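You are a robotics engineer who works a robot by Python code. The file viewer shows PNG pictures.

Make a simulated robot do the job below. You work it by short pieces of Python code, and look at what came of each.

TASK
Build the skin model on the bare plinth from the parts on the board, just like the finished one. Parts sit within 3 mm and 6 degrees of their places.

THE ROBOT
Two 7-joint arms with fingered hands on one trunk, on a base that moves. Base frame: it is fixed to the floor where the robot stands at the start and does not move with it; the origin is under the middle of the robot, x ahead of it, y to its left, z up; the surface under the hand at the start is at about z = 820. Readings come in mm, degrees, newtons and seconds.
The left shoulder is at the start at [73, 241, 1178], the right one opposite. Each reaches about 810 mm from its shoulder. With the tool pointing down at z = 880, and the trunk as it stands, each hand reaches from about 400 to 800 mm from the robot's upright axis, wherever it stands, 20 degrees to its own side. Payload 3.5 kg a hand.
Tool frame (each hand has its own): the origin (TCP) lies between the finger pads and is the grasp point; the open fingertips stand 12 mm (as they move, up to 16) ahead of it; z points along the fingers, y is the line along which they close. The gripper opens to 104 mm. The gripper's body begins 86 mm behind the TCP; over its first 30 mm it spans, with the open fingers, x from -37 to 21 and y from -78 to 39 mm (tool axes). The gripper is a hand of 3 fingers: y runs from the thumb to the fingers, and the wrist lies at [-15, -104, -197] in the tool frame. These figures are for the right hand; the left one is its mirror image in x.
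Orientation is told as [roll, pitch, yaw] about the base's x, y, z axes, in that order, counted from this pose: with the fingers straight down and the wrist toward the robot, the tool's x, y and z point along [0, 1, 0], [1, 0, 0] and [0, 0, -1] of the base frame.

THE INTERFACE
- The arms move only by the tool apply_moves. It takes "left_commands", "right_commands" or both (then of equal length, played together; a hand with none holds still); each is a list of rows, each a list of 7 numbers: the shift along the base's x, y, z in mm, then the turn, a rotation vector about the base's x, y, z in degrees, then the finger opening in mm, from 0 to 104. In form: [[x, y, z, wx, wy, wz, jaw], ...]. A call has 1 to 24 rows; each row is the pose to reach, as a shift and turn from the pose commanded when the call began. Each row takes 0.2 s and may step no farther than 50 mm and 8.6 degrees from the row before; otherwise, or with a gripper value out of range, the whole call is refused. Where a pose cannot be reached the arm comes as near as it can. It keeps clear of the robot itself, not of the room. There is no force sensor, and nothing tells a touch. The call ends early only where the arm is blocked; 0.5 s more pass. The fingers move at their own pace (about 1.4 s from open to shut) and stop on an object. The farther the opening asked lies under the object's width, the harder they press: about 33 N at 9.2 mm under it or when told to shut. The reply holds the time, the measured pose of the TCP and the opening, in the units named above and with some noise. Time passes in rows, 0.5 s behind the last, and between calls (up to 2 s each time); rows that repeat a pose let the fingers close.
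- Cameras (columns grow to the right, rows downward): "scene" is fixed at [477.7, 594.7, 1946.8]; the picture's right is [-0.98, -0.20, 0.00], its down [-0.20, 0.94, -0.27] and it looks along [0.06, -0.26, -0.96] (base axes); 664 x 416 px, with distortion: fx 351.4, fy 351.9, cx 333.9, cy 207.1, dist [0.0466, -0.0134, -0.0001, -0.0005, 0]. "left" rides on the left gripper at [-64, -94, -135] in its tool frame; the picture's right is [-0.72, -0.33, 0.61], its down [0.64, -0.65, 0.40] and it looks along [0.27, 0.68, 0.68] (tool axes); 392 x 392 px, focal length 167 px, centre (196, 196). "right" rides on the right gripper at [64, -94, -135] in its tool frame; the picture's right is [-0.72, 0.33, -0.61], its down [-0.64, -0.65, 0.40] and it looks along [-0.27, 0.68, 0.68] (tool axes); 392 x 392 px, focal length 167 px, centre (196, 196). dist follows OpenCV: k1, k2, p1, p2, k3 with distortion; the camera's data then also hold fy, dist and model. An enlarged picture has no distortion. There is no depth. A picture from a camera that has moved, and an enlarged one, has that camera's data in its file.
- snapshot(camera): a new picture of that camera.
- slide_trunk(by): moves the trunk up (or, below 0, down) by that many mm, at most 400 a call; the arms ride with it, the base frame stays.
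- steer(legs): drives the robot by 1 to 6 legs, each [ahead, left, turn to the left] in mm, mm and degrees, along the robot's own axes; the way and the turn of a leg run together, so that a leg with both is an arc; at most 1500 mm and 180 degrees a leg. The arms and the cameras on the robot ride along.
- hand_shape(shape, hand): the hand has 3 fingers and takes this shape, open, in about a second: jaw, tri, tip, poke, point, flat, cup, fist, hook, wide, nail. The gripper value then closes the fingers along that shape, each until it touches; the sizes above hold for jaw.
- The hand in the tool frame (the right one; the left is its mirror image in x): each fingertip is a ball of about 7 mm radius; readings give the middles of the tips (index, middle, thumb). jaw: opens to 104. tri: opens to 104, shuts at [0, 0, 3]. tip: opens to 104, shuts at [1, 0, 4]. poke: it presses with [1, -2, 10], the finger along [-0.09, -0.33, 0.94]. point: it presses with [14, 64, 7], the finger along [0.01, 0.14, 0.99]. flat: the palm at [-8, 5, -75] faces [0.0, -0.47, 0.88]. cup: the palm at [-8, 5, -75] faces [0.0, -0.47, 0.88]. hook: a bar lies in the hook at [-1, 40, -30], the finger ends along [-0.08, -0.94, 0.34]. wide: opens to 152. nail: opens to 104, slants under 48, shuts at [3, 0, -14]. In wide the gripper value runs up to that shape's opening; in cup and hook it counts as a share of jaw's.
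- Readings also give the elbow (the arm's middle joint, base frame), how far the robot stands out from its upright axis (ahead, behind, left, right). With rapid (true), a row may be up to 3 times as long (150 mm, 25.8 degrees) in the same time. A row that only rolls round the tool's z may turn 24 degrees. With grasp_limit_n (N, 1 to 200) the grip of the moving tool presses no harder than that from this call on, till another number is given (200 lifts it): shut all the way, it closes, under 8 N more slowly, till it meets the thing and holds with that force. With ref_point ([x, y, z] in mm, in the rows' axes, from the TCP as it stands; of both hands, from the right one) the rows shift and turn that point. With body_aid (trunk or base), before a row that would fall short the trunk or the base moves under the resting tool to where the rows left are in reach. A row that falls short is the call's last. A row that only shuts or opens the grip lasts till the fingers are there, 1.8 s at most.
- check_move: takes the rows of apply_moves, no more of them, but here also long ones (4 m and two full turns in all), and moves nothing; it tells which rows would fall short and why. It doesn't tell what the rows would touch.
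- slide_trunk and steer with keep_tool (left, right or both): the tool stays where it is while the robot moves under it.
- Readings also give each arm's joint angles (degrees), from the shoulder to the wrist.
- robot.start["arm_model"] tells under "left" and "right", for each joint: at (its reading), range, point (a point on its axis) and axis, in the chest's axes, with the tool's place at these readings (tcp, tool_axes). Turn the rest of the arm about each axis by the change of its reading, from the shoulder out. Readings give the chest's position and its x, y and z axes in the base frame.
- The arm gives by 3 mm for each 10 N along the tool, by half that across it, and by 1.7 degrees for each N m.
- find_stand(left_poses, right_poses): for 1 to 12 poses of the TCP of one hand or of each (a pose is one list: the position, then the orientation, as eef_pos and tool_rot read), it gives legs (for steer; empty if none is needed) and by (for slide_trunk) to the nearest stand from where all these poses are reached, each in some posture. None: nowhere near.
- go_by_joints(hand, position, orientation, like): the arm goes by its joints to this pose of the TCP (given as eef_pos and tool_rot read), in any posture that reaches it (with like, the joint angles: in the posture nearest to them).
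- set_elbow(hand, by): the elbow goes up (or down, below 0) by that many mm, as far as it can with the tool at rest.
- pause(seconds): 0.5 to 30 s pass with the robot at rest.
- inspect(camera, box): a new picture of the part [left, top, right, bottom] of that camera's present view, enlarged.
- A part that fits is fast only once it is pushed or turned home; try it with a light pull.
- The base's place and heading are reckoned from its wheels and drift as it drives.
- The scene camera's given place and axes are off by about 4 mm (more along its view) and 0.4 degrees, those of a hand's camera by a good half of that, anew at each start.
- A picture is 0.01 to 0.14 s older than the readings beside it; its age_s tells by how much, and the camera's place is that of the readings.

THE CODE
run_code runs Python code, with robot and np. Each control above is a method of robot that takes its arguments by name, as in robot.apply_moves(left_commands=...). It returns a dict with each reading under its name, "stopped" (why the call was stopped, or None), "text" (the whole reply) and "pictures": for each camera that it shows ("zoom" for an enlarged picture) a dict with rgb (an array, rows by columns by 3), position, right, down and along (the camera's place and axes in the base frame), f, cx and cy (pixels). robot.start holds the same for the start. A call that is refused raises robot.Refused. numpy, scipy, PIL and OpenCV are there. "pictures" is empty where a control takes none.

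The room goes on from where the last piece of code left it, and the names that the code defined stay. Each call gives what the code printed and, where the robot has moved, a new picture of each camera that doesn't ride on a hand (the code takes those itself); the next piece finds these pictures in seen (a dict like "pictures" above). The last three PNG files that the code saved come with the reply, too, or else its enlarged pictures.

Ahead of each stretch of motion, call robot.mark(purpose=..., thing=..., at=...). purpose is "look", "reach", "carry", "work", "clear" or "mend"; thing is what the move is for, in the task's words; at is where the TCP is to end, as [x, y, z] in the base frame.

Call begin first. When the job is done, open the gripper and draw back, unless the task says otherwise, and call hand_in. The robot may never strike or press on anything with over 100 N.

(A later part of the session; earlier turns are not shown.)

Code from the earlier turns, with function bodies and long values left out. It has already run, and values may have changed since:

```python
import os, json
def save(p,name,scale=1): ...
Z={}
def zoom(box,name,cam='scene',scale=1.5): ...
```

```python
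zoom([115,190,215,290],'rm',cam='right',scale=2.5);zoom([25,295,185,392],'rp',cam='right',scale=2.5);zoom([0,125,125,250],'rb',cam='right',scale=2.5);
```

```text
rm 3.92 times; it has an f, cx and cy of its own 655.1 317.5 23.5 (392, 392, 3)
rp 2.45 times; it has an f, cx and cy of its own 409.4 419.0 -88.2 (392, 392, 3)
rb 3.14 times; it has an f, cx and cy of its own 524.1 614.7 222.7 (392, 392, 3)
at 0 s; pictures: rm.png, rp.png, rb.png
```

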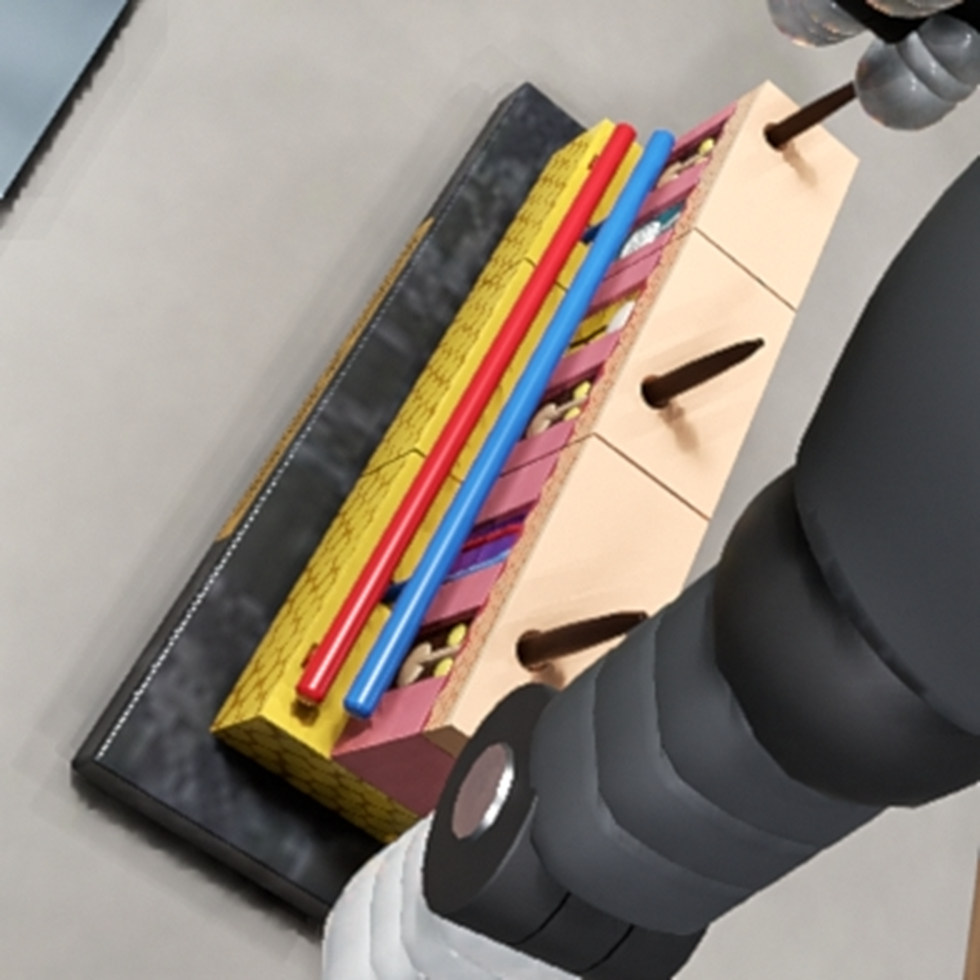

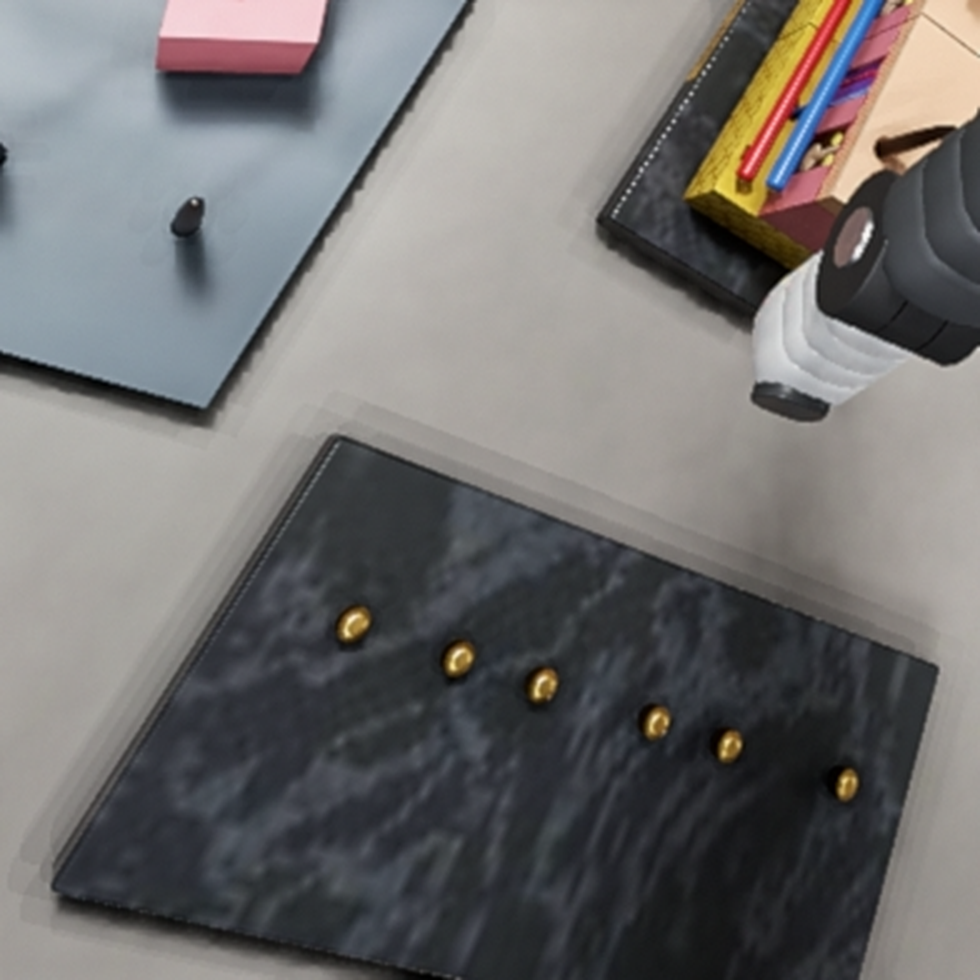

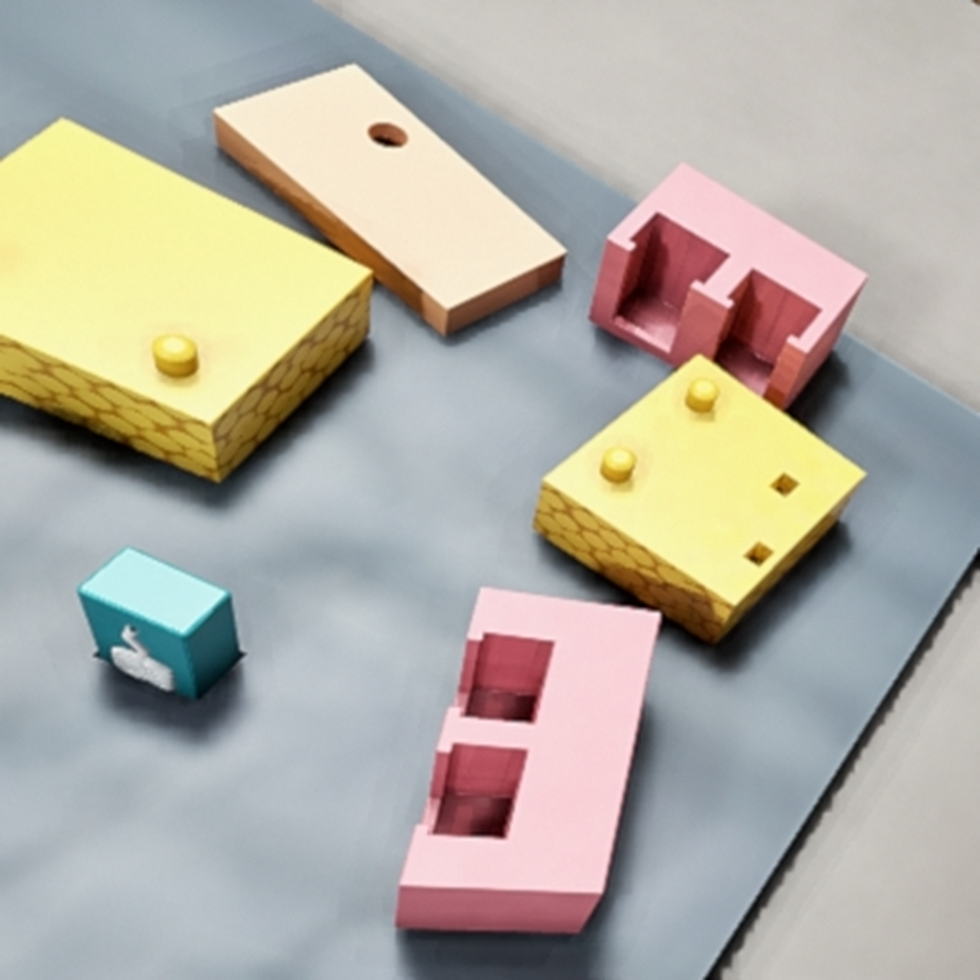

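```python
import cv2
from scipy.spatial.transform import Rotation as Rot
from scipy.optimize import least_squares
np.set_printoptions(precision=1,suppress=True,linewidth=160)
def camR(p): return np.array([p['right'],p['down'],p['along']]).T
def ray(p,u,v):
    d=camR(p)@np.array([(u-p['cx'])/p['f'],(v-p['cy'])/p['f'],1]); return np.array(p['position']),d/np.linalg.norm(d)
def onz(p,u,v,z):
    o,d=ray(p,u,v); return o+d*(z-o[2])/d[2]
def proj(p,X):
    X=np.atleast_2d(X); c=(X-p['position'])@camR(p); return np.c_[p['cx']+p['f']*c[:,0]/c[:,2],p['cy']+p['f']*c[:,1]/c[:,2]]
SC={'b1':2,'b2':2,'b3':2,'pl':2,'lm':3,'lb1':2.5,'lb2':2.5,'lb3':2.5,'lb4':2.5,'lb5':2.5,'rm':2.5,'rp':2.5,'rb':2.5,'model':1,'top':1}
def tri(obs):
    A=np.zeros((3,3));b=np.zeros(3);rs=[]
    for n,u,v in obs:
        o,d=ray(Z[n],u/SC[n],v/SC[n]); M=np.eye(3)-np.outer(d,d);A+=M;b+=M@o;rs.append((o,M))
    X=np.linalg.solve(A,b); return X,np.array([np.linalg.norm(M@(X-o)) for o,M in rs])
pts={
'F1a':[('b1',309,131),('lb1',563,124),('rb',866,474)],
'F1b':[('b1',530,163),('lb1',785,188),('rb',732,607)],
'F1c':[('b1',494,364),('lb1',539,425),('rb',543,480)],
'F1d':[('b1',268,332),('lb1',343,343),('rb',700,354)],
'F1c_':[('b1',499,409),('lb1',580,537),('rb',534,528)],
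'F2a':[('b2',410,87),('lb1',202,644),('rb',63,118)],
'F2b':[('b2',633,80),('lb1',417,708),('rb',373,272)],
'F2b2':[('b2',633,80),('lb1',417,708),('rb',213,423)],
'F2a2':[('b2',410,87),('lb1',202,644),('rb',373,272)],
'F3a':[('b3',331,75),('lb3',462,98)],
'F3b':[('b3',541,163),('lb3',526,270)],
'F3c':[('b3',421,443),('lb3',265,433)],
'F3d':[('b3',203,348),('lb3',222,264)],
'F3c_':[('b3',429,457),('lb3',346,483)],
'D1a':[('b1',77,223),('lb1',236,178),('rb',868,276)],
'D1d':[('b1',65,436),('lb1',60,391),('rb',684,163)],
'D1c':[('b1',215,438),('lb1',173,420),('rb',607,237)],
'D1c_':[('b1',236,499),('lb1',248,560),('rb',589,319)],
'D3a':[('b1',593,188),('lb2',167,146),('rb',661,612)],
'D3b':[('b1',861,98),('lb2',565,75),('rb',603,892)],
'D3c':[('b1',912,222),('lb2',506,224),('rb',400,884)],
'D3d':[('b1',642,315),('lb2',112,271),('rb',481,587)],
'D2c':[('b1',1128,717),('lb2',284,838)],
'D2c_':[('b1',1115,767),('lb2',315,938)],
'D2b':[('b1',1128,573),('lb2',436,680)],
'Eaa':[('b2',241,22),('lb1',159,555),('rb',566,254)],
'Eab':[('b2',380,60),('lb1',241,634),('rb',446,309)],
'Eac':[('b2',297,323),('rb',215,110)],
'Ead':[('b2',150,283),('rb',356,64)],
'Eba':[('b3',591,379),('lb3',446,501)],
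'Ebd':[('b3',569,620),('lb3',270,681)],
'Eca':[('b3',260,526),('lb3',188,437)],
'Ecb':[('b3',531,561),('lb3',289,608)],
'Ecc':[('b3',509,719),('lb3',176,715)],
'Ecd':[('b3',234,682),('lb3',87,536)],
'Ta':[('b1',732,463),('lb1',699,601),('rb',231,592)],
'Tb':[('b1',782,464),('lb1',763,619),('rb',186,636)],
'Tc':[('b1',780,540),('lb1',669,717),('rb',79,590)],
'Td':[('b1',728,538),('lb1',611,695),('rb',127,547)],
'h1':[('b1',1057,92),('lb2',867,61),('rp',197,202)],
'h1_':[('b1',1043,184),('lb2',832,290),('rp',186,226)],
'bd':[('b1',96,33),('lb1',511,63)],
'bd2':[('b1',1197,75),('rp',205,408)],
'p1':[('pl',603,633),('rp',355,624)],
'p2':[('pl',611,534),('rp',460,658)],
'p3':[('pl',619,452),('rp',544,684)],
'p4':[('pl',629,333),('rp',658,721)],
'p5':[('pl',637,252),('rp',732,745)],
'p6':[('pl',649,116),('rp',849,783)],
'PLa':[('pl',463,729),('rp',338,438)],
'PLb':[('pl',797,765),('rp',54,886)],
'PLc':[('pl',533,37),('rp',938,667)],
}
for k,o in pts.items():
    X,e=tri(o); print(k,X,e)
```

```text
F1a [707.  128.1 867.6] [8.6 1.7 7.5]
F1b [644.  125.9 869.4] [9.2 1.7 7.8]
F1c [640.6 185.4 870.2] [8.6 2.4 6.8]
F1d [703.8 188.3 868.3] [8.3 2.3 6.9]
F1c_ [641.3 185.4 836.7] [8.8 2.5 6.8]
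F2a [630.1 276.9 919.4] [29.9 21.4 23.5]
F2b [618.1 243.7 881.9] [10.1 20.8 29.1]
F2b2 [602.4 242.2 872.2] [8.2 2.6 6.1]
F2a2 [660.9 256.  869.6] [8.4 2.8 6.5]
F3a [672.4 378.6 861.7] [3.2 3.2]
F3b [612.8 390.5 861.9] [3.4 3.4]
F3c [626.  467.5 865. ] [2.6 2.6]
F3d [686.4 456.  863.6] [3.6 3.6]
F3c_ [627.7 466.8 829.2] [3.1 3.1]
D1a [759.9 173.1 880.8] [8.2 2.1 7.2]
D1d [747.1 233.8 882. ] [8.2 2.7 6.9]
D1c [707.2 226.3 883.3] [8.2 2.7 6.7]
D1c_ [707.4 226.3 836.4] [8.3 2.4 6.7]
D3a [623.9 135.7 883.6] [8.7 2.3 6.9]
D3b [557.5  94.8 884.6] [8.8 2.4 6.9]
D3c [536.2 128.6 886.2] [9.1 2.9 6.7]
D3d [602.1 169.4 885.3] [8.9 2.4 7. ]
D2c [460.2 246.9 871. ] [2.7 2.7]
D2c_ [460.1 246.4 822.7] [2.9 2.9]
D2b [468.  206.4 870.4] [2.2 2.2]
Eaa [713.7 241.4 850.9] [8.6 2.2 7.2]
Eab [673.5 244.8 852.1] [8.8 2.8 6.8]
Eac [678.3 321.1 858.9] [6.1 6.1]
Ead [719.3 318.5 857. ] [6.9 6.9]
Eba [588.6 440.7 845.5] [3.6 3.6]
Ebd [579.9 502.3 846.7] [3.4 3.4]
Eca [664.  495.1 845.2] [3.3 3.3]
Ecb [593.1 489.5 846.9] [3. 3.]
Ecc [589.3 529.5 848.1] [3. 3.]
Ecd [660.4 535.2 846.3] [3.4 3.4]
Ta [569.9 203.8 881. ] [8.6 2.9 6.3]
Tb [556.9 201.4 881.6] [8.4 2.8 6.1]
Tc [553.3 222.4 881.7] [8.1 2.7 5.9]
Td [566.3 224.6 881.1] [8.7 2.9 6.4]
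h1 [504.7  87.6 896.4] [9.  2.8 6.7]
h1_ [504.5  87.8 838.2] [9.4 2.9 7. ]
bd [792.   87.  822.7] [2.3 2.3]
bd2 [468.7  51.1 859.8] [7.2 7.2]
p1 [442.4 -14.4 887.8] [6.5 6.5]
p2 [445.5 -43.1 894.8] [6.8 6.8]
p3 [448.1 -66.4 901.4] [6.7 6.7]
p4 [452.  -96.5 916.5] [6.9 6.9]
p5 [ 454.5 -113.2  932. ] [6.9 6.9]
p6 [ 459.1 -119.7  985.2] [7.2 7.2]
PLa [476.4  15.6 868. ] [7.6 7.6]
PLb [380.7  11.  879.7] [4.7 4.7]
PLc [ 498.8 -245.6  833.8] [9.6 9.6]
at 0 s; pictures: none, as the robot has not moved
```

```python
for k in ['F2a','F2b']: pts.pop(k,None)
CAM={n:('scene' if n in('b1','b2','b3','pl','model','top') else 'left' if n[0]=='l' else 'right') for n in SC}
pts.update({
'Ma':[('model',143,63),('rm',858,160)],
'Mb':[('model',125,124),('rm',767,80)],
'Mc':[('model',243,143),('rm',696,229)],
'Md':[('model',255,81),('rm',795,309)],
'Me':[('model',372,166),('rm',595,434)],
'Mf':[('model',385,103),('rm',709,520)],
'Mg':[('model',517,190),('rm',428,729)],
'Mh':[('model',103,286),('rm',526,84),('lm',24,686)],
'Mi':[('model',537,359),('rm',74,763)],
'Mj':[('model',141,256),('lm',163,598)],
'Mk':[('model',247,277),('lm',412,607)],
'Ml':[('model',370,298),('lm',760,620)],
'Mm':[('model',134,224),('lm',146,438),('rm',606,120)],
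'Mn':[('model',244,240),('lm',404,430),('rm',529,260)],
'Mo':[('model',369,259),('lm',770,419),('rm',417,449)],
})
groups={'Ft':['F1a','F1b','F1c','F1d','F2b2','F2a2','F3a','F3b','F3c','F3d'],'B':['F1c_','F3c_','D1c_','D2c_','h1_','bd','bd2'],
'Dt':['D1a','D1d','D1c','D3a','D3b','D3c','D3d','D2c','D2b'],'Et':[k for k in pts if k[0]=='E'],'T':['Ta','Tb','Tc','Td'],'p':['p1','p2','p3','p4','p5','p6'],'PL':['PLa','PLb','PLc','Mh','Mi','Mj','Mk','Ml'],
'Mt':['Ma','Mb','Mc','Md','Me','Mf','Mg'],'MF':['Mm','Mn','Mo'],'h':['h1']}
def corr(p,c):
    q=dict(p); R=camR(p); q['position']=np.array(p['position'])+R@c[:3]; R2=R@Rot.from_rotvec(np.radians(c[3:])).as_matrix()
    q['right'],q['down'],q['along']=R2.T; return q
names=list(pts); gk=list(groups); gi={n:gk.index(g) for g in groups for n in groups[g]}
X0=np.array([tri(pts[n])[0] for n in names])
def res(x):
    cs={'scene':x[:6],'left':x[6:12],'right':x[12:18]}; zs=x[18:18+len(gk)]; XY=x[18+len(gk):].reshape(-1,2)
    P={n:corr(Z[n],cs[CAM[n]]) for n in SC}; r=[]
    for i,n in enumerate(names):
        X=np.r_[XY[i],zs[gi[n]]]
        for m,u,v in pts[n]: r+=list((proj(P[m],X)[0]-np.array([u,v])/SC[m])/0.8)
    r+=list(x[:6]/[4,4,6,.4,.4,.4])+list(x[6:12]/[2,2,3,.25,.25,.25])+list(x[12:18]/[2,2,3,.25,.25,.25])
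    return np.array(r)
x0=np.r_[np.zeros(18),[np.mean([X0[names.index(n)][2] for n in groups[g]]) for g in gk],X0[:,:2].ravel()]
s=least_squares(res,x0,loss='soft_l1'); x=s.x
print(np.round(x[:18].reshape(3,6),2).tolist(), np.sqrt(np.mean(s.fun**2)))
print(dict(zip(gk,x[18:18+len(gk)].round(1))))
XY=x[18+len(gk):].reshape(-1,2); j=0
for i,n in enumerate(names):
    m=2*len(pts[n]); print(n,XY[i],s.fun[j:j+m]); j+=m
CAL={'scene':x[:6].copy(),'left':x[6:12].copy(),'right':x[12:18].copy()}
```

```text
[[0.09, -0.66, 10.21, -0.32, 0.44, 0.18], [-0.65, 2.07, -2.38, 0.31, -0.04, -0.06], [1.32, -0.36, 3.28, 0.06, 0.09, -0.22]] 1.0490469264701265
{'Ft': np.float64(872.5), 'B': np.float64(839.0), 'Dt': np.float64(886.3), 'Et': np.float64(854.7), 'T': np.float64(880.9), 'p': np.float64(853.2), 'PL': np.float64(844.4), 'Mt': np.float64(942.5), 'MF': np.float64(878.8), 'h': np.float64(896.1)}
F1a [700.4 129.4] [ 0.1 -0.4  0.1  0.9  0.4 -0.1]
F1b [639.3 126.8] [ 0.1  0.4  0.8  0.7  1.5 -1. ]
F1c [636.2 185.7] [-0.  -0.3 -0.2  0.3  0.   0.3]
F1d [697.7 188.8] [ 0.1 -0.6 -0.5  0.  -0.3  0.1]
F1c_ [637.  185.7] [-0.1 -0.3 -0.   0.3 -0.1  0.1]
F2b2 [599.4 242.2] [-0.8 -0.1  0.6  0.3 -0.2 -0.1]
F2a2 [656.3 255.8] [ 0.4 -0.2 -0.4 -1.5 -0.6 -0.5]
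F3a [660.9 380.1] [ 0.3  0.1 -0.4 -0.4]
F3b [602.8 391.9] [ 0.6  0.3 -0.4 -1.1]
F3c [617.1 467.6] [-0.6 -0.4  0.4  2.1]
F3d [676.1 455.8] [ 0.   1.   0.8 -1. ]
F3c_ [618.3 466.8] [ 0.  -0.6 -0.6  0.4]
D1a [752. 174.] [ 0.4 -0.4 -0.5  0.1  0.1 -0.1]
D1d [740.3 233.7] [ 0.3 -0.1 -0.9 -0.3  0.   0.3]
D1c [701.7 226.2] [-0.  -0.3 -0.5  0.5  0.1  1. ]
D1c_ [702.3 226.2] [-1.   0.   0.6  1.   0.   0.6]
D3a [619.3 136.6] [-0.6  0.4  0.3 -0.4 -0.3  0.4]
D3b [553.9  95.8] [-0.1 -0.5 -0.4 -0.2 -0.5  0.4]
D3c [533.2 129. ] [ 0.2  0.7 -0.2 -0.6  0.2  0.2]
D3d [598.5 169.7] [ 0.1  0.5  0.4  0.5  0.8 -0.1]
D2c [451.7 253.6] [ 0.3  0.1 -0.2 -0.3]
D2c_ [451.8 253. ] [-0.4 -0.2  0.2  0.5]
D2b [459.  214.7] [-0.2 -0.4  0.   0.5]
Eaa [708.1 241.4] [ 0.5 -0.2  0.   0.3  0.5 -1.2]
Eab [668.9 244.7] [ 0.3  0.6 -0.1 -0.5  0.3 -0.1]
Eac [674.5 320.7] [-1.5 -0.4 -1.4  1.5]
Ead [714.7 317.8] [-0.2 -0.1 -0.2  0.3]
Eba [580.  441.1] [ 0.3  0.5  0.  -0.8]
Ebd [572.2 501.9] [ 0.2  0.1 -0.2 -0.3]
Eca [654.2 494.4] [ 0.3  0.  -0.5 -0.4]
Ecb [585.1 489.2] [-0.4 -0.2  0.2  0.7]
Ecc [581.9 528.9] [-0.7 -0.1  0.7  1. ]
Ecd [651.4 533.8] [ 0.1  0.3  0.1 -0.4]
Ta [567.  203.8] [ 0.2  0.2 -0.3 -0.1  0.1  0.4]
Tb [554.2 201.5] [-0.4  0.1  0.3  0.3  0.1  0.1]
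Tc [550.8 222.5] [-1.2  0.1  1.4 -0.2 -0.6 -0.8]
Td [563.5 224.7] [ 0.9  0.3 -0.1 -0.2  0.3 -0.5]
h1 [501.9  88. ] [ 0.4 -0.5 -0.4  0.2  0.   0.1]
h1_ [501.4  88.7] [ 1.6 -0.7 -0.6 -0.9 -1.  -0.8]
bd [773.3  97.6] [ 0.2 -0.5 -0.2  0.3]
bd2 [465.3  47.4] [ 0.4 -0.1  0.  -0.5]
p1 [437.6 -25.5] [0.  0.1 0.1 0. ]
p2 [440.6 -59. ] [ 0.3  0.2  0.3 -0.2]
p3 [443.1 -87.3] [-0.2 -0.  -0.1  0.2]
p4 [ 446.8 -128.8] [ 0.  -0.1 -0.1 -0.1]
p5 [ 449.1 -157.6] [-0.2 -0.2 -0.3  0.1]
p6 [ 453.4 -206.6] [-0.1 -0.3 -0.5 -0. ]
PLa [473.1   9.9] [ 0.7  0.2  0.4 -0.5]
PLb [372.8   1.1] [-0.4 -0.4 -0.3  0.1]
PLc [ 494.1 -234.1] [-0.1 -0.1 -0.2  0.1]
Ma [ 794.5 -101. ] [ 0.1 -0.6 -0.9 -0.4]
Mb [794.7 -62.5] [ 0.1 -0.   0.1 -0.2]
Mc [731.8 -63.9] [-0.8 -0.1 -0.7  1.6]
Md [ 733.8 -102. ] [ 0. -0. -0. -0.]
Me [662.4 -64.3] [-0.4 -0.3 -0.7  0.4]
Mf [ 663.4 -103. ] [ 0.3 -0.3 -0.2 -0.5]
Mg [584.4 -65.2] [ 1.3  1.1 10.7 -0.6]
Mh [812.1 -21.8] [ 1.1  0.6  0.7 -0.6 -0.8 -2. ]
Mi [562.9 -21.8] [-0.6  9.7  1.   1.8]
Mj [796.5 -44.6] [-0.7  0.7  0.9 -0.1]
Mk [734.3 -44.7] [ 0.5 -1.  -0.4  0.6]
Ml [663.4 -45.3] [-0.  -0.3  0.1  0.3]
Mm [794.6 -43.6] [ 0.5  0.1 -0.1  0.2  0.9 -0.3]
Mn [733.2 -44.9] [-0.9  2.6  0.7 -0.8 -0.1 -0.1]
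Mo [663.1 -45.2] [-1.4  6.7  0.5 -0.2  0.3  0.4]
at 0 s; pictures: none, as the robot has not moved
```

```python
def C(n): return corr(Z[n],CAL[CAM[n]])
def bp(n,u,v,z): return onz(C(n),u/SC[n],v/SC[n],z)
def tri2(obs):
    A=np.zeros((3,3));b=np.zeros(3);rs=[]
    for n,u,v in obs:
        o,d=ray(C(n),u/SC[n],v/SC[n]); M=np.eye(3)-np.outer(d,d);A+=M;b+=M@o;rs.append((o,M))
    X=np.linalg.solve(A,b); return X,np.array([np.linalg.norm(M@(X-o)) for o,M in rs])
def frame(n,z,FL,FR,BR,BL):
    P=np.array([bp(n,*q,z) for q in (FL,FR,BR,BL)]); c=P.mean(0); ex=(P[1]-P[0]+P[2]-P[3])/2; ey=(P[3]-P[0]+P[2]-P[1])/2
    yaw=np.degrees(np.arctan2(ex[1]-ey[0],ex[0]+ey[1])); return c,yaw,np.linalg.norm(ex),np.linalg.norm(ey),np.cross(ex,ey)[2]>0
def Rz(a): return Rot.from_euler('z',a,degrees=True).as_matrix()
FR_={}
def show(name,n,z,cs,feats):
    c,yaw,w,d,ok=frame(n,z,*cs); FR_[name]=(c,yaw); print(name,c,round(yaw,1),round(w,1),round(d,1),ok)
    for f in feats:
        if isinstance(f[0],tuple): X,e=tri2(f); print('   ',Rz(-yaw)@(X-c),e)
        else: print('   ',Rz(-yaw)@(bp(n,*f,z)-c))
show('F1','b1',872.5,[(530,163),(309,131),(268,332),(494,364)],[(371,190),(463,172),(452,162),(477,165),(474,183),(450,180),[('b1',324,291),('lb1',410,289),('rb',703,389)],[('b1',448,310),('lb1',521,330),('rb',618,458)]])
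show('F2','b2',872.5,[(410,87),(412,338),(641,333),(633,80)],[[('b2',593,121),('lb1',317,722),('rb',174,348)],[('b2',595,272),('lb1',178,890)]])
show('F3','b3',872.5,[(421,443),(541,163),(331,75),(203,348)],[(494,216),(422,289),[('b3',343,132),('lb3',409,138)],[('b3',260,310),('lb3',252,245)]])
show('D1','b1',886.3,[(215,438),(224,224),(77,223),(65,436)],[(156,238),(153,317),(151,341),(148,421),(213,240),(213,247),(206,421),(206,414),(208,343),(210,317)])
show('D2','b1',886.3,[(1128,573),(863,568),(860,712),(1128,717)],[(895,632),(975,633),(1009,635),(1095,637),(903,568),(972,570),(1017,571),(1086,572)])
show('D3','b1',886.3,[(642,315),(912,222),(861,98),(593,188)],[(663,243),(743,217),(767,208),(847,182),(694,298),(758,276),(797,263),(862,239)])
show('Ea','b2',854.7,[(241,22),(150,283),(297,323),(380,60)],[(214,212),(197,212),(231,212)])
show('Eb','b3',854.7,[(725,632),(744,391),(591,379),(569,620)],[(688,566)])
show('Ec','b3',854.7,[(234,682),(509,719),(531,561),(260,526)],[(434,667)])
show('T','b1',880.9,[(780,540),(782,464),(732,463),(728,538)],[])
show('B1','b2',880.9,[(820,235),(823,158),(771,157),(768,234)],[(795,196),(778,196),(812,196)])
show('B2','b2',880.9,[(811,442),(813,363),(761,362),(757,440)],[(786,402)])
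show('Y','b3',880.9,[(853,200),(855,116),(799,115),(796,198)],[])
show('B3','b3',880.9,[(841,417),(845,333),(790,331),(786,415)],[(815,373)])
show('P','b3',880.9,[(833,643),(836,555),(780,553),(776,640)],[])
print('vessels')
for o in [[('b2',990,333),('lb4',700,100)],[('b3',1014,632),('lb4',54,755)],[('b2',1143,350),('lb4',891,230)],[('b3',1177,642),('lb4',186,915)]]: print(tri2(o))
for q in [(607,266),(203,666),(862,299),(243,895)]: print(bp('lb4',*q,839))
print('hairs')
for o in [[('b1',1057,92),('lb2',867,61)],[('b1',1052,281),('lb2',630,298)],[('b1',1048,474),('lb2',408,522)]]: print(tri2(o))
for q in [(1043,183),(1039,365),(1035,550)]: print(bp('b1',*q,839))
print('model hairs')
for o in [[('model',332,88),('rm',762,343)],[('model',336,146),('rm',653,391)],[('model',158,114),('rm',776,135)],[('model',475,170),('rm',530,650)]]: print(tri2(o))
print('model vessels')
for o in [[('model',146,186),('rm',664,135),('lm',212,275)],[('model',503,246),('rm',358,708)],[('model',143,210),('rm',625,128),('lm',178,368)],[('model',500,271),('rm',310,694)]]: print(tri2(o))
```

```text
F1 [668.4 157.8 872.5] 2.9 61.4 59.4 True
    [ 10.8 -15.2   0. ]
    [-13.  -24.2   0. ]
    [ -9.6 -26.7   0. ]
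    [-16.4 -26.9   0. ]
    [-16.5 -21.5   0. ]
    [ -9.9 -21.4   0. ]
    [16.5 19.1  9.1] [0.4 0.3 0.1]
    [-17.3  19.3   9.5] [0.6 0.5 0.1]
F2 [619.5 282.8 872.5] 103.5 69.4 59.3 True
    [-21.   19.    8.9] [0.4 0.3 0.1]
    [20.4 18.7  8.9] [0.2 0.2]
F3 [639.2 423.8 872.5] -101.1 76.9 59.9 True
    [ 21.1 -23.8   0. ]
    [ -3.1 -14.7   0. ]
    [25.1 19.1  8.5] [0.2 0.2]
    [-24.4  19.3   8.8] [0.3 0.3]
D1 [726.9 200.2 886.3] -78.9 60.9 39.4 True
    [26.3 -1.6  0. ]
    [ 3.6 -1.9  0. ]
    [-3.3 -1.7  0. ]
    [-25.9  -1.9   0. ]
    [ 25.8 -16.9   0. ]
    [ 23.8 -17.    0. ]
    [-25.8 -17.2   0. ]
    [-23.8 -17.1   0. ]
    [ -3.7 -16.8   0. ]
    [  3.7 -17.    0. ]
D2 [489.5 240.6 886.3] 10.4 69.4 39.5 True
    [26.  -2.2  0. ]
    [ 5.2 -2.4  0. ]
    [-3.7 -2.   0. ]
    [-26.1  -2.    0. ]
    [ 24.2 -19.9   0. ]
    [  6.1 -19.7   0. ]
    [ -5.7 -19.7   0. ]
    [-23.8 -19.8   0. ]
D3 [576.2 132.7 886.3] -148.1 76.8 38.8 True
    [-26.2  -2.    0. ]
    [-3.5 -2.3  0. ]
    [ 3.4 -2.1  0. ]
    [26.2 -2.4  0. ]
    [-23.8 -19.7   0. ]
    [ -5.6 -19.7   0. ]
    [  5.4 -19.8   0. ]
    [ 24.2 -19.3   0. ]
Ea [691.4 281.1 854.7] 85.8 76.5 40.1 True
    [ 14.9 -10.2   0. ]
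    [ 16.1 -14.5   0. ]
    [13.6 -5.8  0. ]
Eb [556.6 469.  854.7] -82.7 61.3 39.4 True
    [-14.9  -9.1   0. ]
Ec [618.1 511.6 854.7] -175.7 69.7 39.5 True
    [14.4 -9.6  0. ]
T [558.8 213.  880.9] -80.4 21.2 13.5 True
B1 [549.7 267.6 880.9] -80.1 21.1 13.6 True
    [-0.   0.1  0. ]
    [-0.2  4.6  0. ]
    [ 0.1 -4.3  0. ]
B2 [541.  322.5 880.9] -80.3 20.9 13.7 True
    [-0.1 -0.1  0. ]
Y [531.6 377.4 880.9] -80.0 21.6 14.3 True
B3 [522.9 432.1 880.9] -80.8 21.2 13.8 True
    [0.2 0.1 0. ]
P [513.8 487.  880.9] -80.7 21.4 14.0 True
vessels
(array([493.1, 288.4, 859.6]), array([0.5, 0.5]))
(array([461.6, 482.8, 858.6]), array([0.1, 0.1]))
(array([452.4, 281.4, 848.1]), array([0.4, 0.4]))
(array([420.5, 475.9, 848.7]), array([0., 0.]))
[486.5 323.6 839. ]
[467. 448. 839.]
[448.4 293.4 839. ]
[420.7 465.8 839. ]
hairs
(array([502. ,  88.1, 896. ]), array([0.2, 0.2]))
(array([493.3, 142.1, 896.1]), array([0.1, 0.1]))
(array([484.4, 195.9, 896.2]), array([0.1, 0.1]))
[502.1  88.9 839. ]
[493.1 142.9 839. ]
[484.2 196.5 839. ]
model hairs
(array([683.2, -74.5, 987.9]), array([0.2, 0.2]))
(array([683.9, -73.9, 940.7]), array([0.5, 0.5]))
(array([779.6, -72.7, 942.4]), array([0.6, 0.6]))
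(array([609.5, -75. , 939.9]), array([0.4, 0.4]))
model vessels
(array([788.1, -56.1, 899.1]), array([0.5, 0.4, 0.2]))
(array([590.7, -58.1, 901.2]), array([0.7, 0.7]))
(array([788.8, -47.3, 888.9]), array([0.4, 0.4, 0.4]))
(array([590.5, -49.1, 891. ]), array([0.8, 0.8]))
at 0 s; pictures: none, as the robot has not moved
```

```python
import time
print(os.cpu_count())
np.set_printoptions(precision=2,suppress=True,linewidth=170)
for n in ['left0','lm','lb1','lb2','lb3','rm','rp','rb','right0']: print(n,np.array(Z[n]['position']).tolist(),np.array(Z[n]['along']).tolist())
t=time.time(); r=robot.inspect(camera='left',box=[235,85,300,150]); print(time.time()-t, r.keys()); 
r=robot.check_move(left_commands=[[200,-120,-150,0,0,90,80]]); print(r)
```

```text
2
left0 [300.8, 342.7, 1197.7] [0.6835, 0.2684, -0.6789]
lm [300.8, 342.7, 1197.7] [0.6835, 0.2684, -0.6789]
lb1 [300.8, 342.7, 1197.7] [0.6835, 0.2684, -0.6789]
lb2 [300.8, 342.7, 1197.7] [0.6835, 0.2684, -0.6789]
lb3 [300.8, 342.7, 1197.7] [0.6835, 0.2684, -0.6789]
rm [457.4, 72.4, 1289.0] [0.683, -0.2704, -0.6786]
rp [457.4, 72.4, 1289.0] [0.683, -0.2704, -0.6786]
rb [457.4, 72.4, 1289.0] [0.683, -0.2704, -0.6786]
right0 [457.4, 72.4, 1289.0] [0.683, -0.2704, -0.6786]
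0.7435271739959717 dict_keys(['stopped', 'text', '6.03 times; it has an f, cx and cy of its own', 'pictures'])
{'stopped': None, 'text': 'every row is in reach\nleft fingertips at the last pose, as now bent (base frame): [[601.0, 345.0, 909.0], [584.0, 346.0, 908.0], [595.0, 228.0, 910.0]]', 'every row is in reach': '', 'left fingertips at the last pose, as now bent (base frame)': [[601.0, 345.0, 909.0], [584.0, 346.0, 908.0], [595.0, 228.0, 910.0]], 'pictures': {}}
at 0 s; pictures: scene, 020_zoom.png
```

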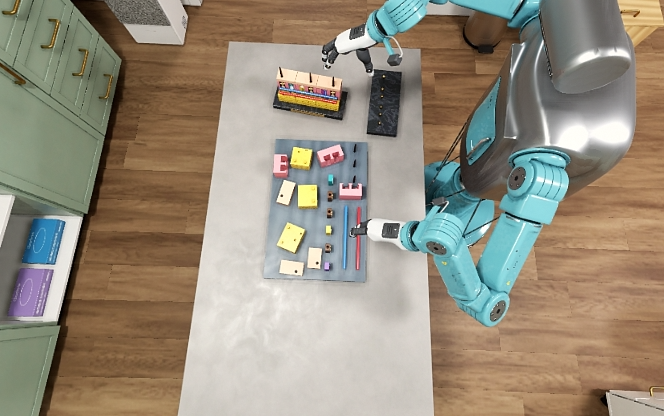

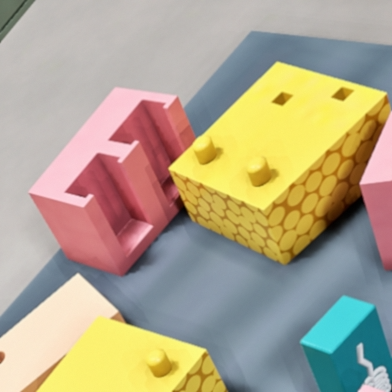

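```python
src=r'''
import numpy as np, cv2
from scipy.spatial.transform import Rotation as Rot
from scipy.optimize import least_squares
from scipy.ndimage import gaussian_filter1d
from PIL import Image
D0=dict(one=1,zb=839,zp=844.4,w1=61.4,w2=69.4,w3=77.2,Df=59.6,Hf=33.8,Dd=39.5,Hd=47.5,He=15.8,De=39.6,pe=13.8,py=19.1,pr=4.5,ph=9,
 kx=15,kw=22.8,ky0=-17.2,ky1=-2,ww=18.4,kz=5,ex=14.9,ey=-9.6,er=4.6,iw=21.3,id=13.8,ih=42,ir=4.4,hh=57,hr=3.7,
 vr=4,vl=197,vzb=20.3,vzr=9.5,lr=2.3,Lp=246,Dp=100,Hp=18,dy=16.5,dr=4,dh=9,c1=-74,c2=-8,c3=66,hbx=63,hby=-15,hrx=87,hry=-24,sx=6.6,sy=5.4,
 fy=3,ddy=10,edy=10,mzb=21.5,mzr=11,mh=45.5,mvb=0,mvr=0)
DN=list(D0)
if 'DV' not in globals(): DV=np.array([D0[k] for k in DN],float)
def d(k):
    e=np.zeros(len(DN)); e[DN.index(k)]=1; return e
def dv(k): return DV[DN.index(k)]
ONE=d('one')
def P3(x,y,z): return np.array([(c if isinstance(c,np.ndarray) else c*ONE) for c in (x,y,z)])
class Mod:
    def __init__(s): s.seg=[];s.cyl=[];s.box=[];s.sph=[]
    def line(s,a,b,tag=''): s.seg.append((a,b,tag))
    def poly(s,ps,close=True,tag=''):
        for i in range(len(ps)-(0 if close else 1)): s.line(ps[i],ps[(i+1)%len(ps)],tag)
    def rect(s,x0,x1,y0,y1,z,tag=''): s.poly([P3(x0,y0,z),P3(x1,y0,z),P3(x1,y1,z),P3(x0,y1,z)],tag=tag)
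    def cub(s,x0,x1,y0,y1,z0,z1,top=True,bot=True,solid=True):
        if top: s.rect(x0,x1,y0,y1,z1,'top')
        if bot: s.rect(x0,x1,y0,y1,z0,'bot')
        for x in (x0,x1):
            for y in (y0,y1): s.line(P3(x,y,z0),P3(x,y,z1),'vert')
        if solid: s.box.append((P3(x0,y0,z0),P3(x1,y1,z1)))
    def circ(s,x,y,z,r,n=16):
        a=np.arange(n)*2*np.pi/n; k=1/np.cos(np.pi/n)
        s.poly([P3(x,y,z)+P3(r*np.cos(t)*k,r*np.sin(t)*k,0) for t in a],tag='circ')
    def post(s,x,y,z0,z1,r):
        s.cyl.append((P3(x,y,z0),P3(x,y,z1),r,'post'))
    def add(s,m,off):
        s.seg+=[(a+off,b+off,t) for a,b,t in m.seg]; s.cyl+=[(a+off,b+off,r,t) for a,b,r,t in m.cyl]; s.box+=[(a+off,b+off) for a,b in m.box]
def fat(i):
    m=Mod(); w=d('w%d'%i)/2; m.cub(-w,w,-d('Df')/2,d('Df')/2,0*ONE,d('Hf'))
    for sg in(-1,1):
        x=sg*(w-d('pe')); m.post(x,d('py'),d('Hf')+1*ONE,d('Hf')+d('ph')-3*ONE,d('pr'))
        m.box.append((P3(x-d('pr')*.75,d('py')-d('pr')*.75,d('Hf')),P3(x+d('pr')*.75,d('py')+d('pr')*.75,d('Hf')+d('ph'))))
    if i!=2:
        sg=i-2
        for hx,hy in(('hbx','hby'),('hrx','hry')):
            x=sg*d(hx)-d('c%d'%i); m.rect(x-d('sx')/2,x+d('sx')/2,d(hy)-d('sy')/2,d(hy)+d('sy')/2,d('Hf'),'hole')
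    return m
def dermis(i,top=True):
    m=Mod(); w=d('w%d'%i)/2; f=-d('Dd')/2; b=-f; H=d('Hd'); O=0*ONE
    pts=[(-w,b),(-w,f)]
    for sg in(-1,1):
        c=sg*d('kx'); a=d('ww')/2; k=d('kw')/2
        pts+=[(c-a,f),(c-a,d('ky0')),(c-k,d('ky0')),(c-k,d('ky1')),(c+k,d('ky1')),(c+k,d('ky0')),(c+a,d('ky0')),(c+a,f)]
        for x in(c-a,c+a): m.line(P3(x,f,d('kz')+2*ONE),P3(x,f,H),'win')
    pts+=[(w,f),(w,b)]
    if top: m.poly([P3(x,y,H) for x,y in pts],tag='top')
    m.cub(-w,w,f,b,O,H,top=False,solid=False)
    k=d('kw')/2; kx=d('kx')
    m.box+=[(P3(-w,d('ky1'),0),P3(w,b,H)),(P3(-w,f,0),P3(w,b,d('kz'))),(P3(-w,f,0),P3(-kx-k,b,H)),(P3(kx+k,f,0),P3(w,b,H)),(P3(-kx+k,f,0),P3(kx-k,b,H))]
    return m
def epi(i):
    m=Mod(); w=d('w%d'%i)/2; m.cub(-w,w,-d('De')/2,d('De')/2,0*ONE,d('He')); m.circ(d('ex')*(-1 if i==1 else 1),d('ey'),d('He'),d('er')); return m
def insert(hole,L=None):
    m=Mod(); L=d('ih') if L is None else L; m.cub(-d('iw')/2,d('iw')/2,-d('id')/2,d('id')/2,-L,0*ONE,bot=False)
    if hole: m.circ(0,0,0,d('ir'))
    return m
def hair(L):
    m=Mod(); m.post(0,0,-L+3*ONE,-22*ONE,d('hr')); m.box.append((P3(-2.5,-2.5,-L),P3(2.5,2.5,-8))); return m
def vessel(c,zz):
    m=Mod(); l=d('vl')/2; m.cyl.append((P3(-l+2*ONE,0,0),P3(l-2*ONE,0,0),d('vr'),'rod')); m.box.append((P3(-l,-3.3,-3.3),P3(l,3.3,3.3)))
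    for sg in(-1,1):
        m.post(sg*d('h%sx'%c),0,-zz+1*ONE,-4.5*ONE,d('lr'))
        m.line(P3(sg*l,-2,0),P3(sg*l,2,0),'end')
    return m
def plinth(dow=True):
    m=Mod(); m.cub(-d('Lp')/2,d('Lp')/2,-d('Dp')/2,d('Dp')/2,-d('Hp'),0*ONE)
    if dow:
        for i in(1,2,3):
            for sg in(-1,1): m.post(d('c%d'%i)+sg*(d('w%d'%i)/2-d('pe')),d('dy'),1*ONE,d('dh')-2*ONE,d('dr'))
    return m
def finished():
    m=plinth(False)
    for i in(1,2,3):
        c=d('c%d'%i); m.add(fat(i),P3(c,d('fy'),0)); m.add(dermis(i,False),P3(c,d('fy')+d('ddy'),d('Hf'))); m.add(epi(i),P3(c,d('fy')+d('edy'),d('Hf')+d('Hd')))
    m.add(vessel('b',d('mzb')),P3(d('mvb'),d('fy')+d('hby'),d('Hf')+d('mzb'))); m.add(vessel('r',d('mzr')),P3(d('mvr'),d('fy')+d('hry'),d('Hf')+d('mzr')))
    return m
MOD={'PL':plinth(),'M':finished(),'Vb':vessel('b',d('vzb')),'Vr':vessel('r',d('vzr'))}
for i in(1,2,3):
    MOD['F%d'%i]=fat(i);MOD['D%d'%i]=dermis(i);MOD['E%d'%i]=epi(i);MOD['B%d'%i]=insert(True);MOD['H%d'%i]=hair(d('hh'))
for k in 'TYP': MOD[k]=insert(False)
def Rz(a): return Rot.from_euler('z',a,degrees=True).as_matrix()
def RV(v): return Rot.from_rotvec(np.radians(v)).as_matrix()
def rv(R): return np.degrees(Rot.from_matrix(R).as_rotvec())
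def camR(p):
    R=np.array([p['right'],p['down'],p['along']],float).T; U,_,V=np.linalg.svd(R); return U@V
def campose(v,cal=None,own=None):
    c=(CAL[v['cam']] if cal is None else cal)+(v['own'] if own is None else own)
    return v['p']+v['R']@c[:3], v['R']@RV(c[3:])
def mkview(cam,tiles):
    return dict(cam=cam,p=np.array(tiles[0]['position'],float),R=camR(tiles[0]),tiles=tiles,own=np.zeros(6))
def samples(m,co,step):
    A=[];T=[];G=[]
    for a,b,tag in m.seg:
        t=(b-a)@DV; L=np.linalg.norm(t)
        if tag=='circ': fs=[.5]
        elif L<3.5: continue
        else: n=max(1,int((L-2)/step)); fs=(1+(np.arange(n)+.5)*(L-2)/n)/L
        for f in fs: A.append(a+(b-a)*f);T.append(t/L);G.append(tag)
    for a,b,r,tag in m.cyl:
        t=(b-a)@DV; L=np.linalg.norm(t); t=t/L; n=max(2,int(L/(step if L>20 else 1.2)))
        for f in (np.arange(n)+.5)/n:
            c=a+(b-a)*f; s=np.cross(t,c@DV-co); s/=np.linalg.norm(s)
            for sg in(-1,1): A.append(c+sg*np.outer(s,r));T.append(t);G.append(tag)
    return np.array(A),np.array(T),np.array(G)
def occluded(X,o,poses,sh=0.35):
    occ=np.zeros(len(X),bool)
    for n,(p,R) in poses.items():
        m=MOD[n]; Xo=(X-p)@R; oo=(o-p)@R; dr=oo-Xo; dr/=np.linalg.norm(dr,axis=1)[:,None]; dr[np.abs(dr)<1e-9]=1e-9
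        for a,b in m.box:
            a=a@DV+sh;b=b@DV-sh; t1=(a-Xo)/dr;t2=(b-Xo)/dr; tn=np.minimum(t1,t2).max(1);tf=np.maximum(t1,t2).min(1)
            occ|=(tf>tn)&(tf>0.3)
    return occ
HUE={'F':(18,36),'D':(160,185),'E':(3,22),'T':(80,100),'Y':(20,38),'P':(122,145),'B':(-4,18),'Vb':(95,112),'Vr':(168,186)}
def colour_ok(n,c):
    k=n if n in HUE else (n[0] if n!='PL' and n[0] in HUE else None)
    if k is None: return np.ones(len(c),bool)
    h=cv2.cvtColor(np.clip(c,0,255).astype(np.uint8)[None],cv2.COLOR_RGB2HSV)[0].astype(int); lo,hi=HUE[k]
    hh=h[:,0]; ok=((hh>=lo)&(hh<=hi))|((hh+180>=lo)&(hh+180<=hi))|((hh-180>=lo)&(hh-180<=hi))
    return ok&(h[:,1]>(20 if k=='E' else 35))
def measure(v,n,poses,rng=2.0,step=2.0,thr=4,skip=()):
    "edge points of object n in view v; rng in mm"
    o,Rc=campose(v); p,R=poses[n]; A,T,G=samples(MOD[n],(o-p)@R,step); X=(A@DV)@R.T+p
    ok=~occluded(X,o,poses)&~np.isin(G,skip); c=(X-o)@Rc; ok&=c[:,2]>20
    A,T,X,c,G=A[ok],T[ok],X[ok],c[ok],G[ok]
    if len(A)==0: return None
    x=c[:,:2]/c[:,2:]; c2=(X+0.1*T@R.T-o)@Rc; t=c2[:,:2]/c2[:,2:]-x; tl=np.linalg.norm(t,axis=1); t/=tl[:,None]+1e-12; nr=np.c_[-t[:,1],t[:,0]]
    good=tl*c[:,2]/0.1>0.15
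    if v.get('mask') is not None:
        u=np.clip((x*167.1+196)*2,0,783).astype(int); good&=~v['mask'][u[:,1],u[:,0]]
    sc=np.full((len(v['tiles']),len(x)),-1.)
    for k,tile in enumerate(v['tiles']):
        u=x*tile['f']+[tile['cx'],tile['cy']]; h,w=tile['rgb'].shape[:2]; mg=np.minimum(np.minimum(u[:,0],w-u[:,0]),np.minimum(u[:,1],h-u[:,1]))
        sc[k]=np.where(mg>4,tile['f']*(0.5+np.minimum(mg,20)/40)+mg*.01,-1)
    best=sc.argmax(0); good&=sc.max(0)>0
    out=dict(A=[],x=[],n=[],w=[],G=[])
    for k,tile in enumerate(v['tiles']):
        I=np.where(good&(best==k))[0]
        if len(I)==0: continue
        f=tile['f']; u=x[I]*f+[tile['cx'],tile['cy']]-0.5; rp=np.maximum(rng*f/c[I,2],1.5); Rr=int(np.ceil(rp.max()))+4; s=np.arange(-Rr,Rr+.01,.5)
        tt=np.array([-1.5,-.75,0,.75,1.5]); q=u[:,None,None,:]+s[None,:,None,None]*nr[I][:,None,None,:]+tt[None,None,:,None]*t[I][:,None,None,:]
        q=q.reshape(len(I),-1,2).astype(np.float32); pr=cv2.remap(tile['rgb'].astype(np.float32),q[...,0],q[...,1],cv2.INTER_CUBIC,borderMode=cv2.BORDER_REPLICATE).reshape(len(I),len(s),5,3)
        g5=gaussian_filter1d(pr,1.6,axis=1,order=1)*2; g=np.linalg.norm(g5.mean(2),axis=2); pm=pr.mean(2)
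        pk=np.zeros_like(g,bool); pk[:,1:-1]=(g[:,1:-1]>=g[:,:-2])&(g[:,1:-1]>g[:,2:]); pk&=np.abs(s)[None]<=rp[:,None]
        scq=np.where(pk,g*np.exp(-.5*(s[None]/(rp[:,None]*.7))**2),0); j=np.clip(scq.argmax(1),1,len(s)-2); ii=np.arange(len(I))
        gm=g[ii,j]; den=g[ii,j-1]-2*gm+g[ii,j+1]; off=s[j]+.5*np.clip(.5*(g[ii,j-1]-g[ii,j+1])/np.where(np.abs(den)<1e-9,-1e-9,den),-1,1)
        e1=np.linalg.norm(g5[ii,j,0]-g5[ii,j,4],axis=1)
        k2=(scq.max(1)>0)&(gm>thr)&(e1<0.8*gm)
        k2&=colour_ok(n,pm[ii,np.clip(j-5,0,len(s)-1)])|colour_ok(n,pm[ii,np.clip(j+5,0,len(s)-1)])
        J=I[k2]; out['A'].append(A[J]); out['x'].append(x[J]+nr[J]*off[k2,None]/f); out['n'].append(nr[J]); out['G'].append(G[J])
        out['w'].append(f*np.minimum(1,gm[k2]/20)**.5/np.sqrt(0.5**2+(0.12*f/c[J,2])**2))
    if not out['A']: return None
    out={k:np.concatenate(a) for k,a in out.items()}
    return out if len(out['w']) else None
def resid(me,Xo,pose,cam):
    p,R=pose;o,Rc=cam; c=(Xo@R.T+p-o)@Rc; return ((c[:,:2]/c[:,2:]-me['x'])*me['n']).sum(1)*me['w']
def render(v,centre,size,npx=700,up=None):
    "virtual view looking at centre, size mm wide, from the tiles of v"
    o,Rc=campose(v); z=centre-o; dist=np.linalg.norm(z); z=z/dist
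    x=Rc[:,0]-z*(Rc[:,0]@z) if v['cam']=='scene' else np.cross(z,[0,0,1.]); x/=np.linalg.norm(x); Rv=np.c_[x,np.cross(z,x),z]; f=npx*dist/size
    K=np.array([[f,0,npx/2-.5],[0,f,npx/2-.5],[0,0,1]]); im=np.zeros((npx,npx,3),np.uint8)
    for t in sorted(v['tiles'],key=lambda t:t['f']):
        Kt=np.array([[t['f'],0,t['cx']-.5],[0,t['f'],t['cy']-.5],[0,0,1]]); H=Kt@Rc.T@Rv@np.linalg.inv(K)
        w=cv2.warpPerspective(t['rgb'],H,(npx,npx),flags=cv2.INTER_CUBIC|cv2.WARP_INVERSE_MAP,borderMode=cv2.BORDER_REPLICATE)
        mk=cv2.warpPerspective(np.ones(t['rgb'].shape[:2],np.uint8),H,(npx,npx),flags=cv2.INTER_NEAREST|cv2.WARP_INVERSE_MAP)>0; im[mk]=w[mk]
    return im,dict(position=o,right=Rv[:,0],down=Rv[:,1],along=Rv[:,2],f=f,cx=npx/2,cy=npx/2)
def overlay(v,poses,centre,size,npx=700,names=None,pts=None,step=None):
    im,pc=render(v,np.array(centre,float),size,npx); o=pc['position']
    for n in (poses if names is None else names):
        p,R=poses[n]; A,T,G=samples(MOD[n],(o-p)@R,step or size/npx*9); X=(A@DV)@R.T+p; X=X[~occluded(X,o,poses)]
        for u in proj(pc,X) if len(X) else []:
            if -5<u[0]<npx+5 and -5<u[1]<npx+5: cv2.circle(im,(int((u[0]-.5)*16),int((u[1]-.5)*16)),16,(0,255,0),-1,cv2.LINE_AA,4)
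    if pts is not None:
        for u in proj(pc,np.array(pts)): cv2.drawMarker(im,(int(u[0]),int(u[1])),(255,0,255),cv2.MARKER_CROSS,12,1)
    return im
def sv(ims,name):
    Image.fromarray(np.hstack(ims) if isinstance(ims,list) else ims).save(name+'.png')
'''
open('vis.py','w').write(src); exec(src)
def tiles(cam,boxes): return [robot.inspect(camera=cam,box=[int(a) for a in b])['pictures']['zoom'] for b in boxes]
def grid(x0,y0,x1,y1,w,h,ov=3):
    nx=max(1,int(np.ceil((x1-x0-ov)/(w-ov))));ny=max(1,int(np.ceil((y1-y0-ov)/(h-ov))))
    xs=np.linspace(x0,x1-w,nx) if nx>1 else [(x0+x1-w)/2]; ys=np.linspace(y0,y1-h,ny) if ny>1 else [(y0+y1-h)/2]
    return [[round(x),round(y),round(x)+w,round(y)+h] for y in ys for x in xs]
t=time.time()
V={}
V['s0']=mkview('scene',tiles('scene',grid(262,60,410,140,110,69)+grid(262,136,372,285,110,69)))
V['l0']=mkview('left',tiles('left',grid(178,85,392,275,65,65)+grid(300,0,392,72,65,65)))
V['r0']=mkview('right',tiles('right',grid(0,128,128,305,65,65)+grid(118,192,205,290,65,65)+grid(28,298,183,392,65,65)))
print(time.time()-t,[len(v['tiles']) for v in V.values()])
# level objects: x,y,yaw and z expression
ZB=d('zb')
OB={}
for k,n in [('F1','F1'),('F2','F2'),('F3','F3'),('D1','D1'),('D2','D2'),('D3','D3'),('Ea','E3'),('Eb','E1'),('Ec','E2')]:
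    OB[n]=dict(x=np.r_[FR_[k][0][:2],FR_[k][1]],z=ZB)
for k in ['T','B1','B2','Y','B3','P']: OB[k]=dict(x=np.r_[FR_[k][0][:2],-80.5],z=ZB+d('ih'))
for k,q in zip(['H1','H2','H3'],[(502,88.5),(493.2,142.5),(484.3,196.2)]): OB[k]=dict(x=np.r_[q,-80.5],z=ZB+d('hh'))
OB['Vb']=dict(x=np.r_[477.3,385.6,-80.8],z=ZB+d('vzb')); OB['Vr']=dict(x=np.r_[436.4,378.6,-80.7],z=ZB+d('vzr'))
OB['PL']=dict(x=np.r_[433.4,-116.5,-85.05],z=d('zp')); OB['M']=dict(x=np.r_[689.5,-72.5,-179.3],z=d('zp'))
def lev(o,x=None,D=None):
    x=o['x'] if x is None else x; return np.r_[x[:2],o['z']@(DV if D is None else D)],Rz(x[2])
POSE={n:lev(o) for n,o in OB.items()}
sv([overlay(V['s0'],POSE,[600,200,860],380,900),overlay(V['s0'],POSE,[570,420,860],340,900)],'o1')
sv([overlay(V['s0'],POSE,[435,-116,850],280,800),overlay(V['s0'],POSE,[690,-70,890],280,800)],'o2')
```

```text
21.693459510803223 [7, 20, 19]
at 0 s; pictures: o1.png, o2.png
```

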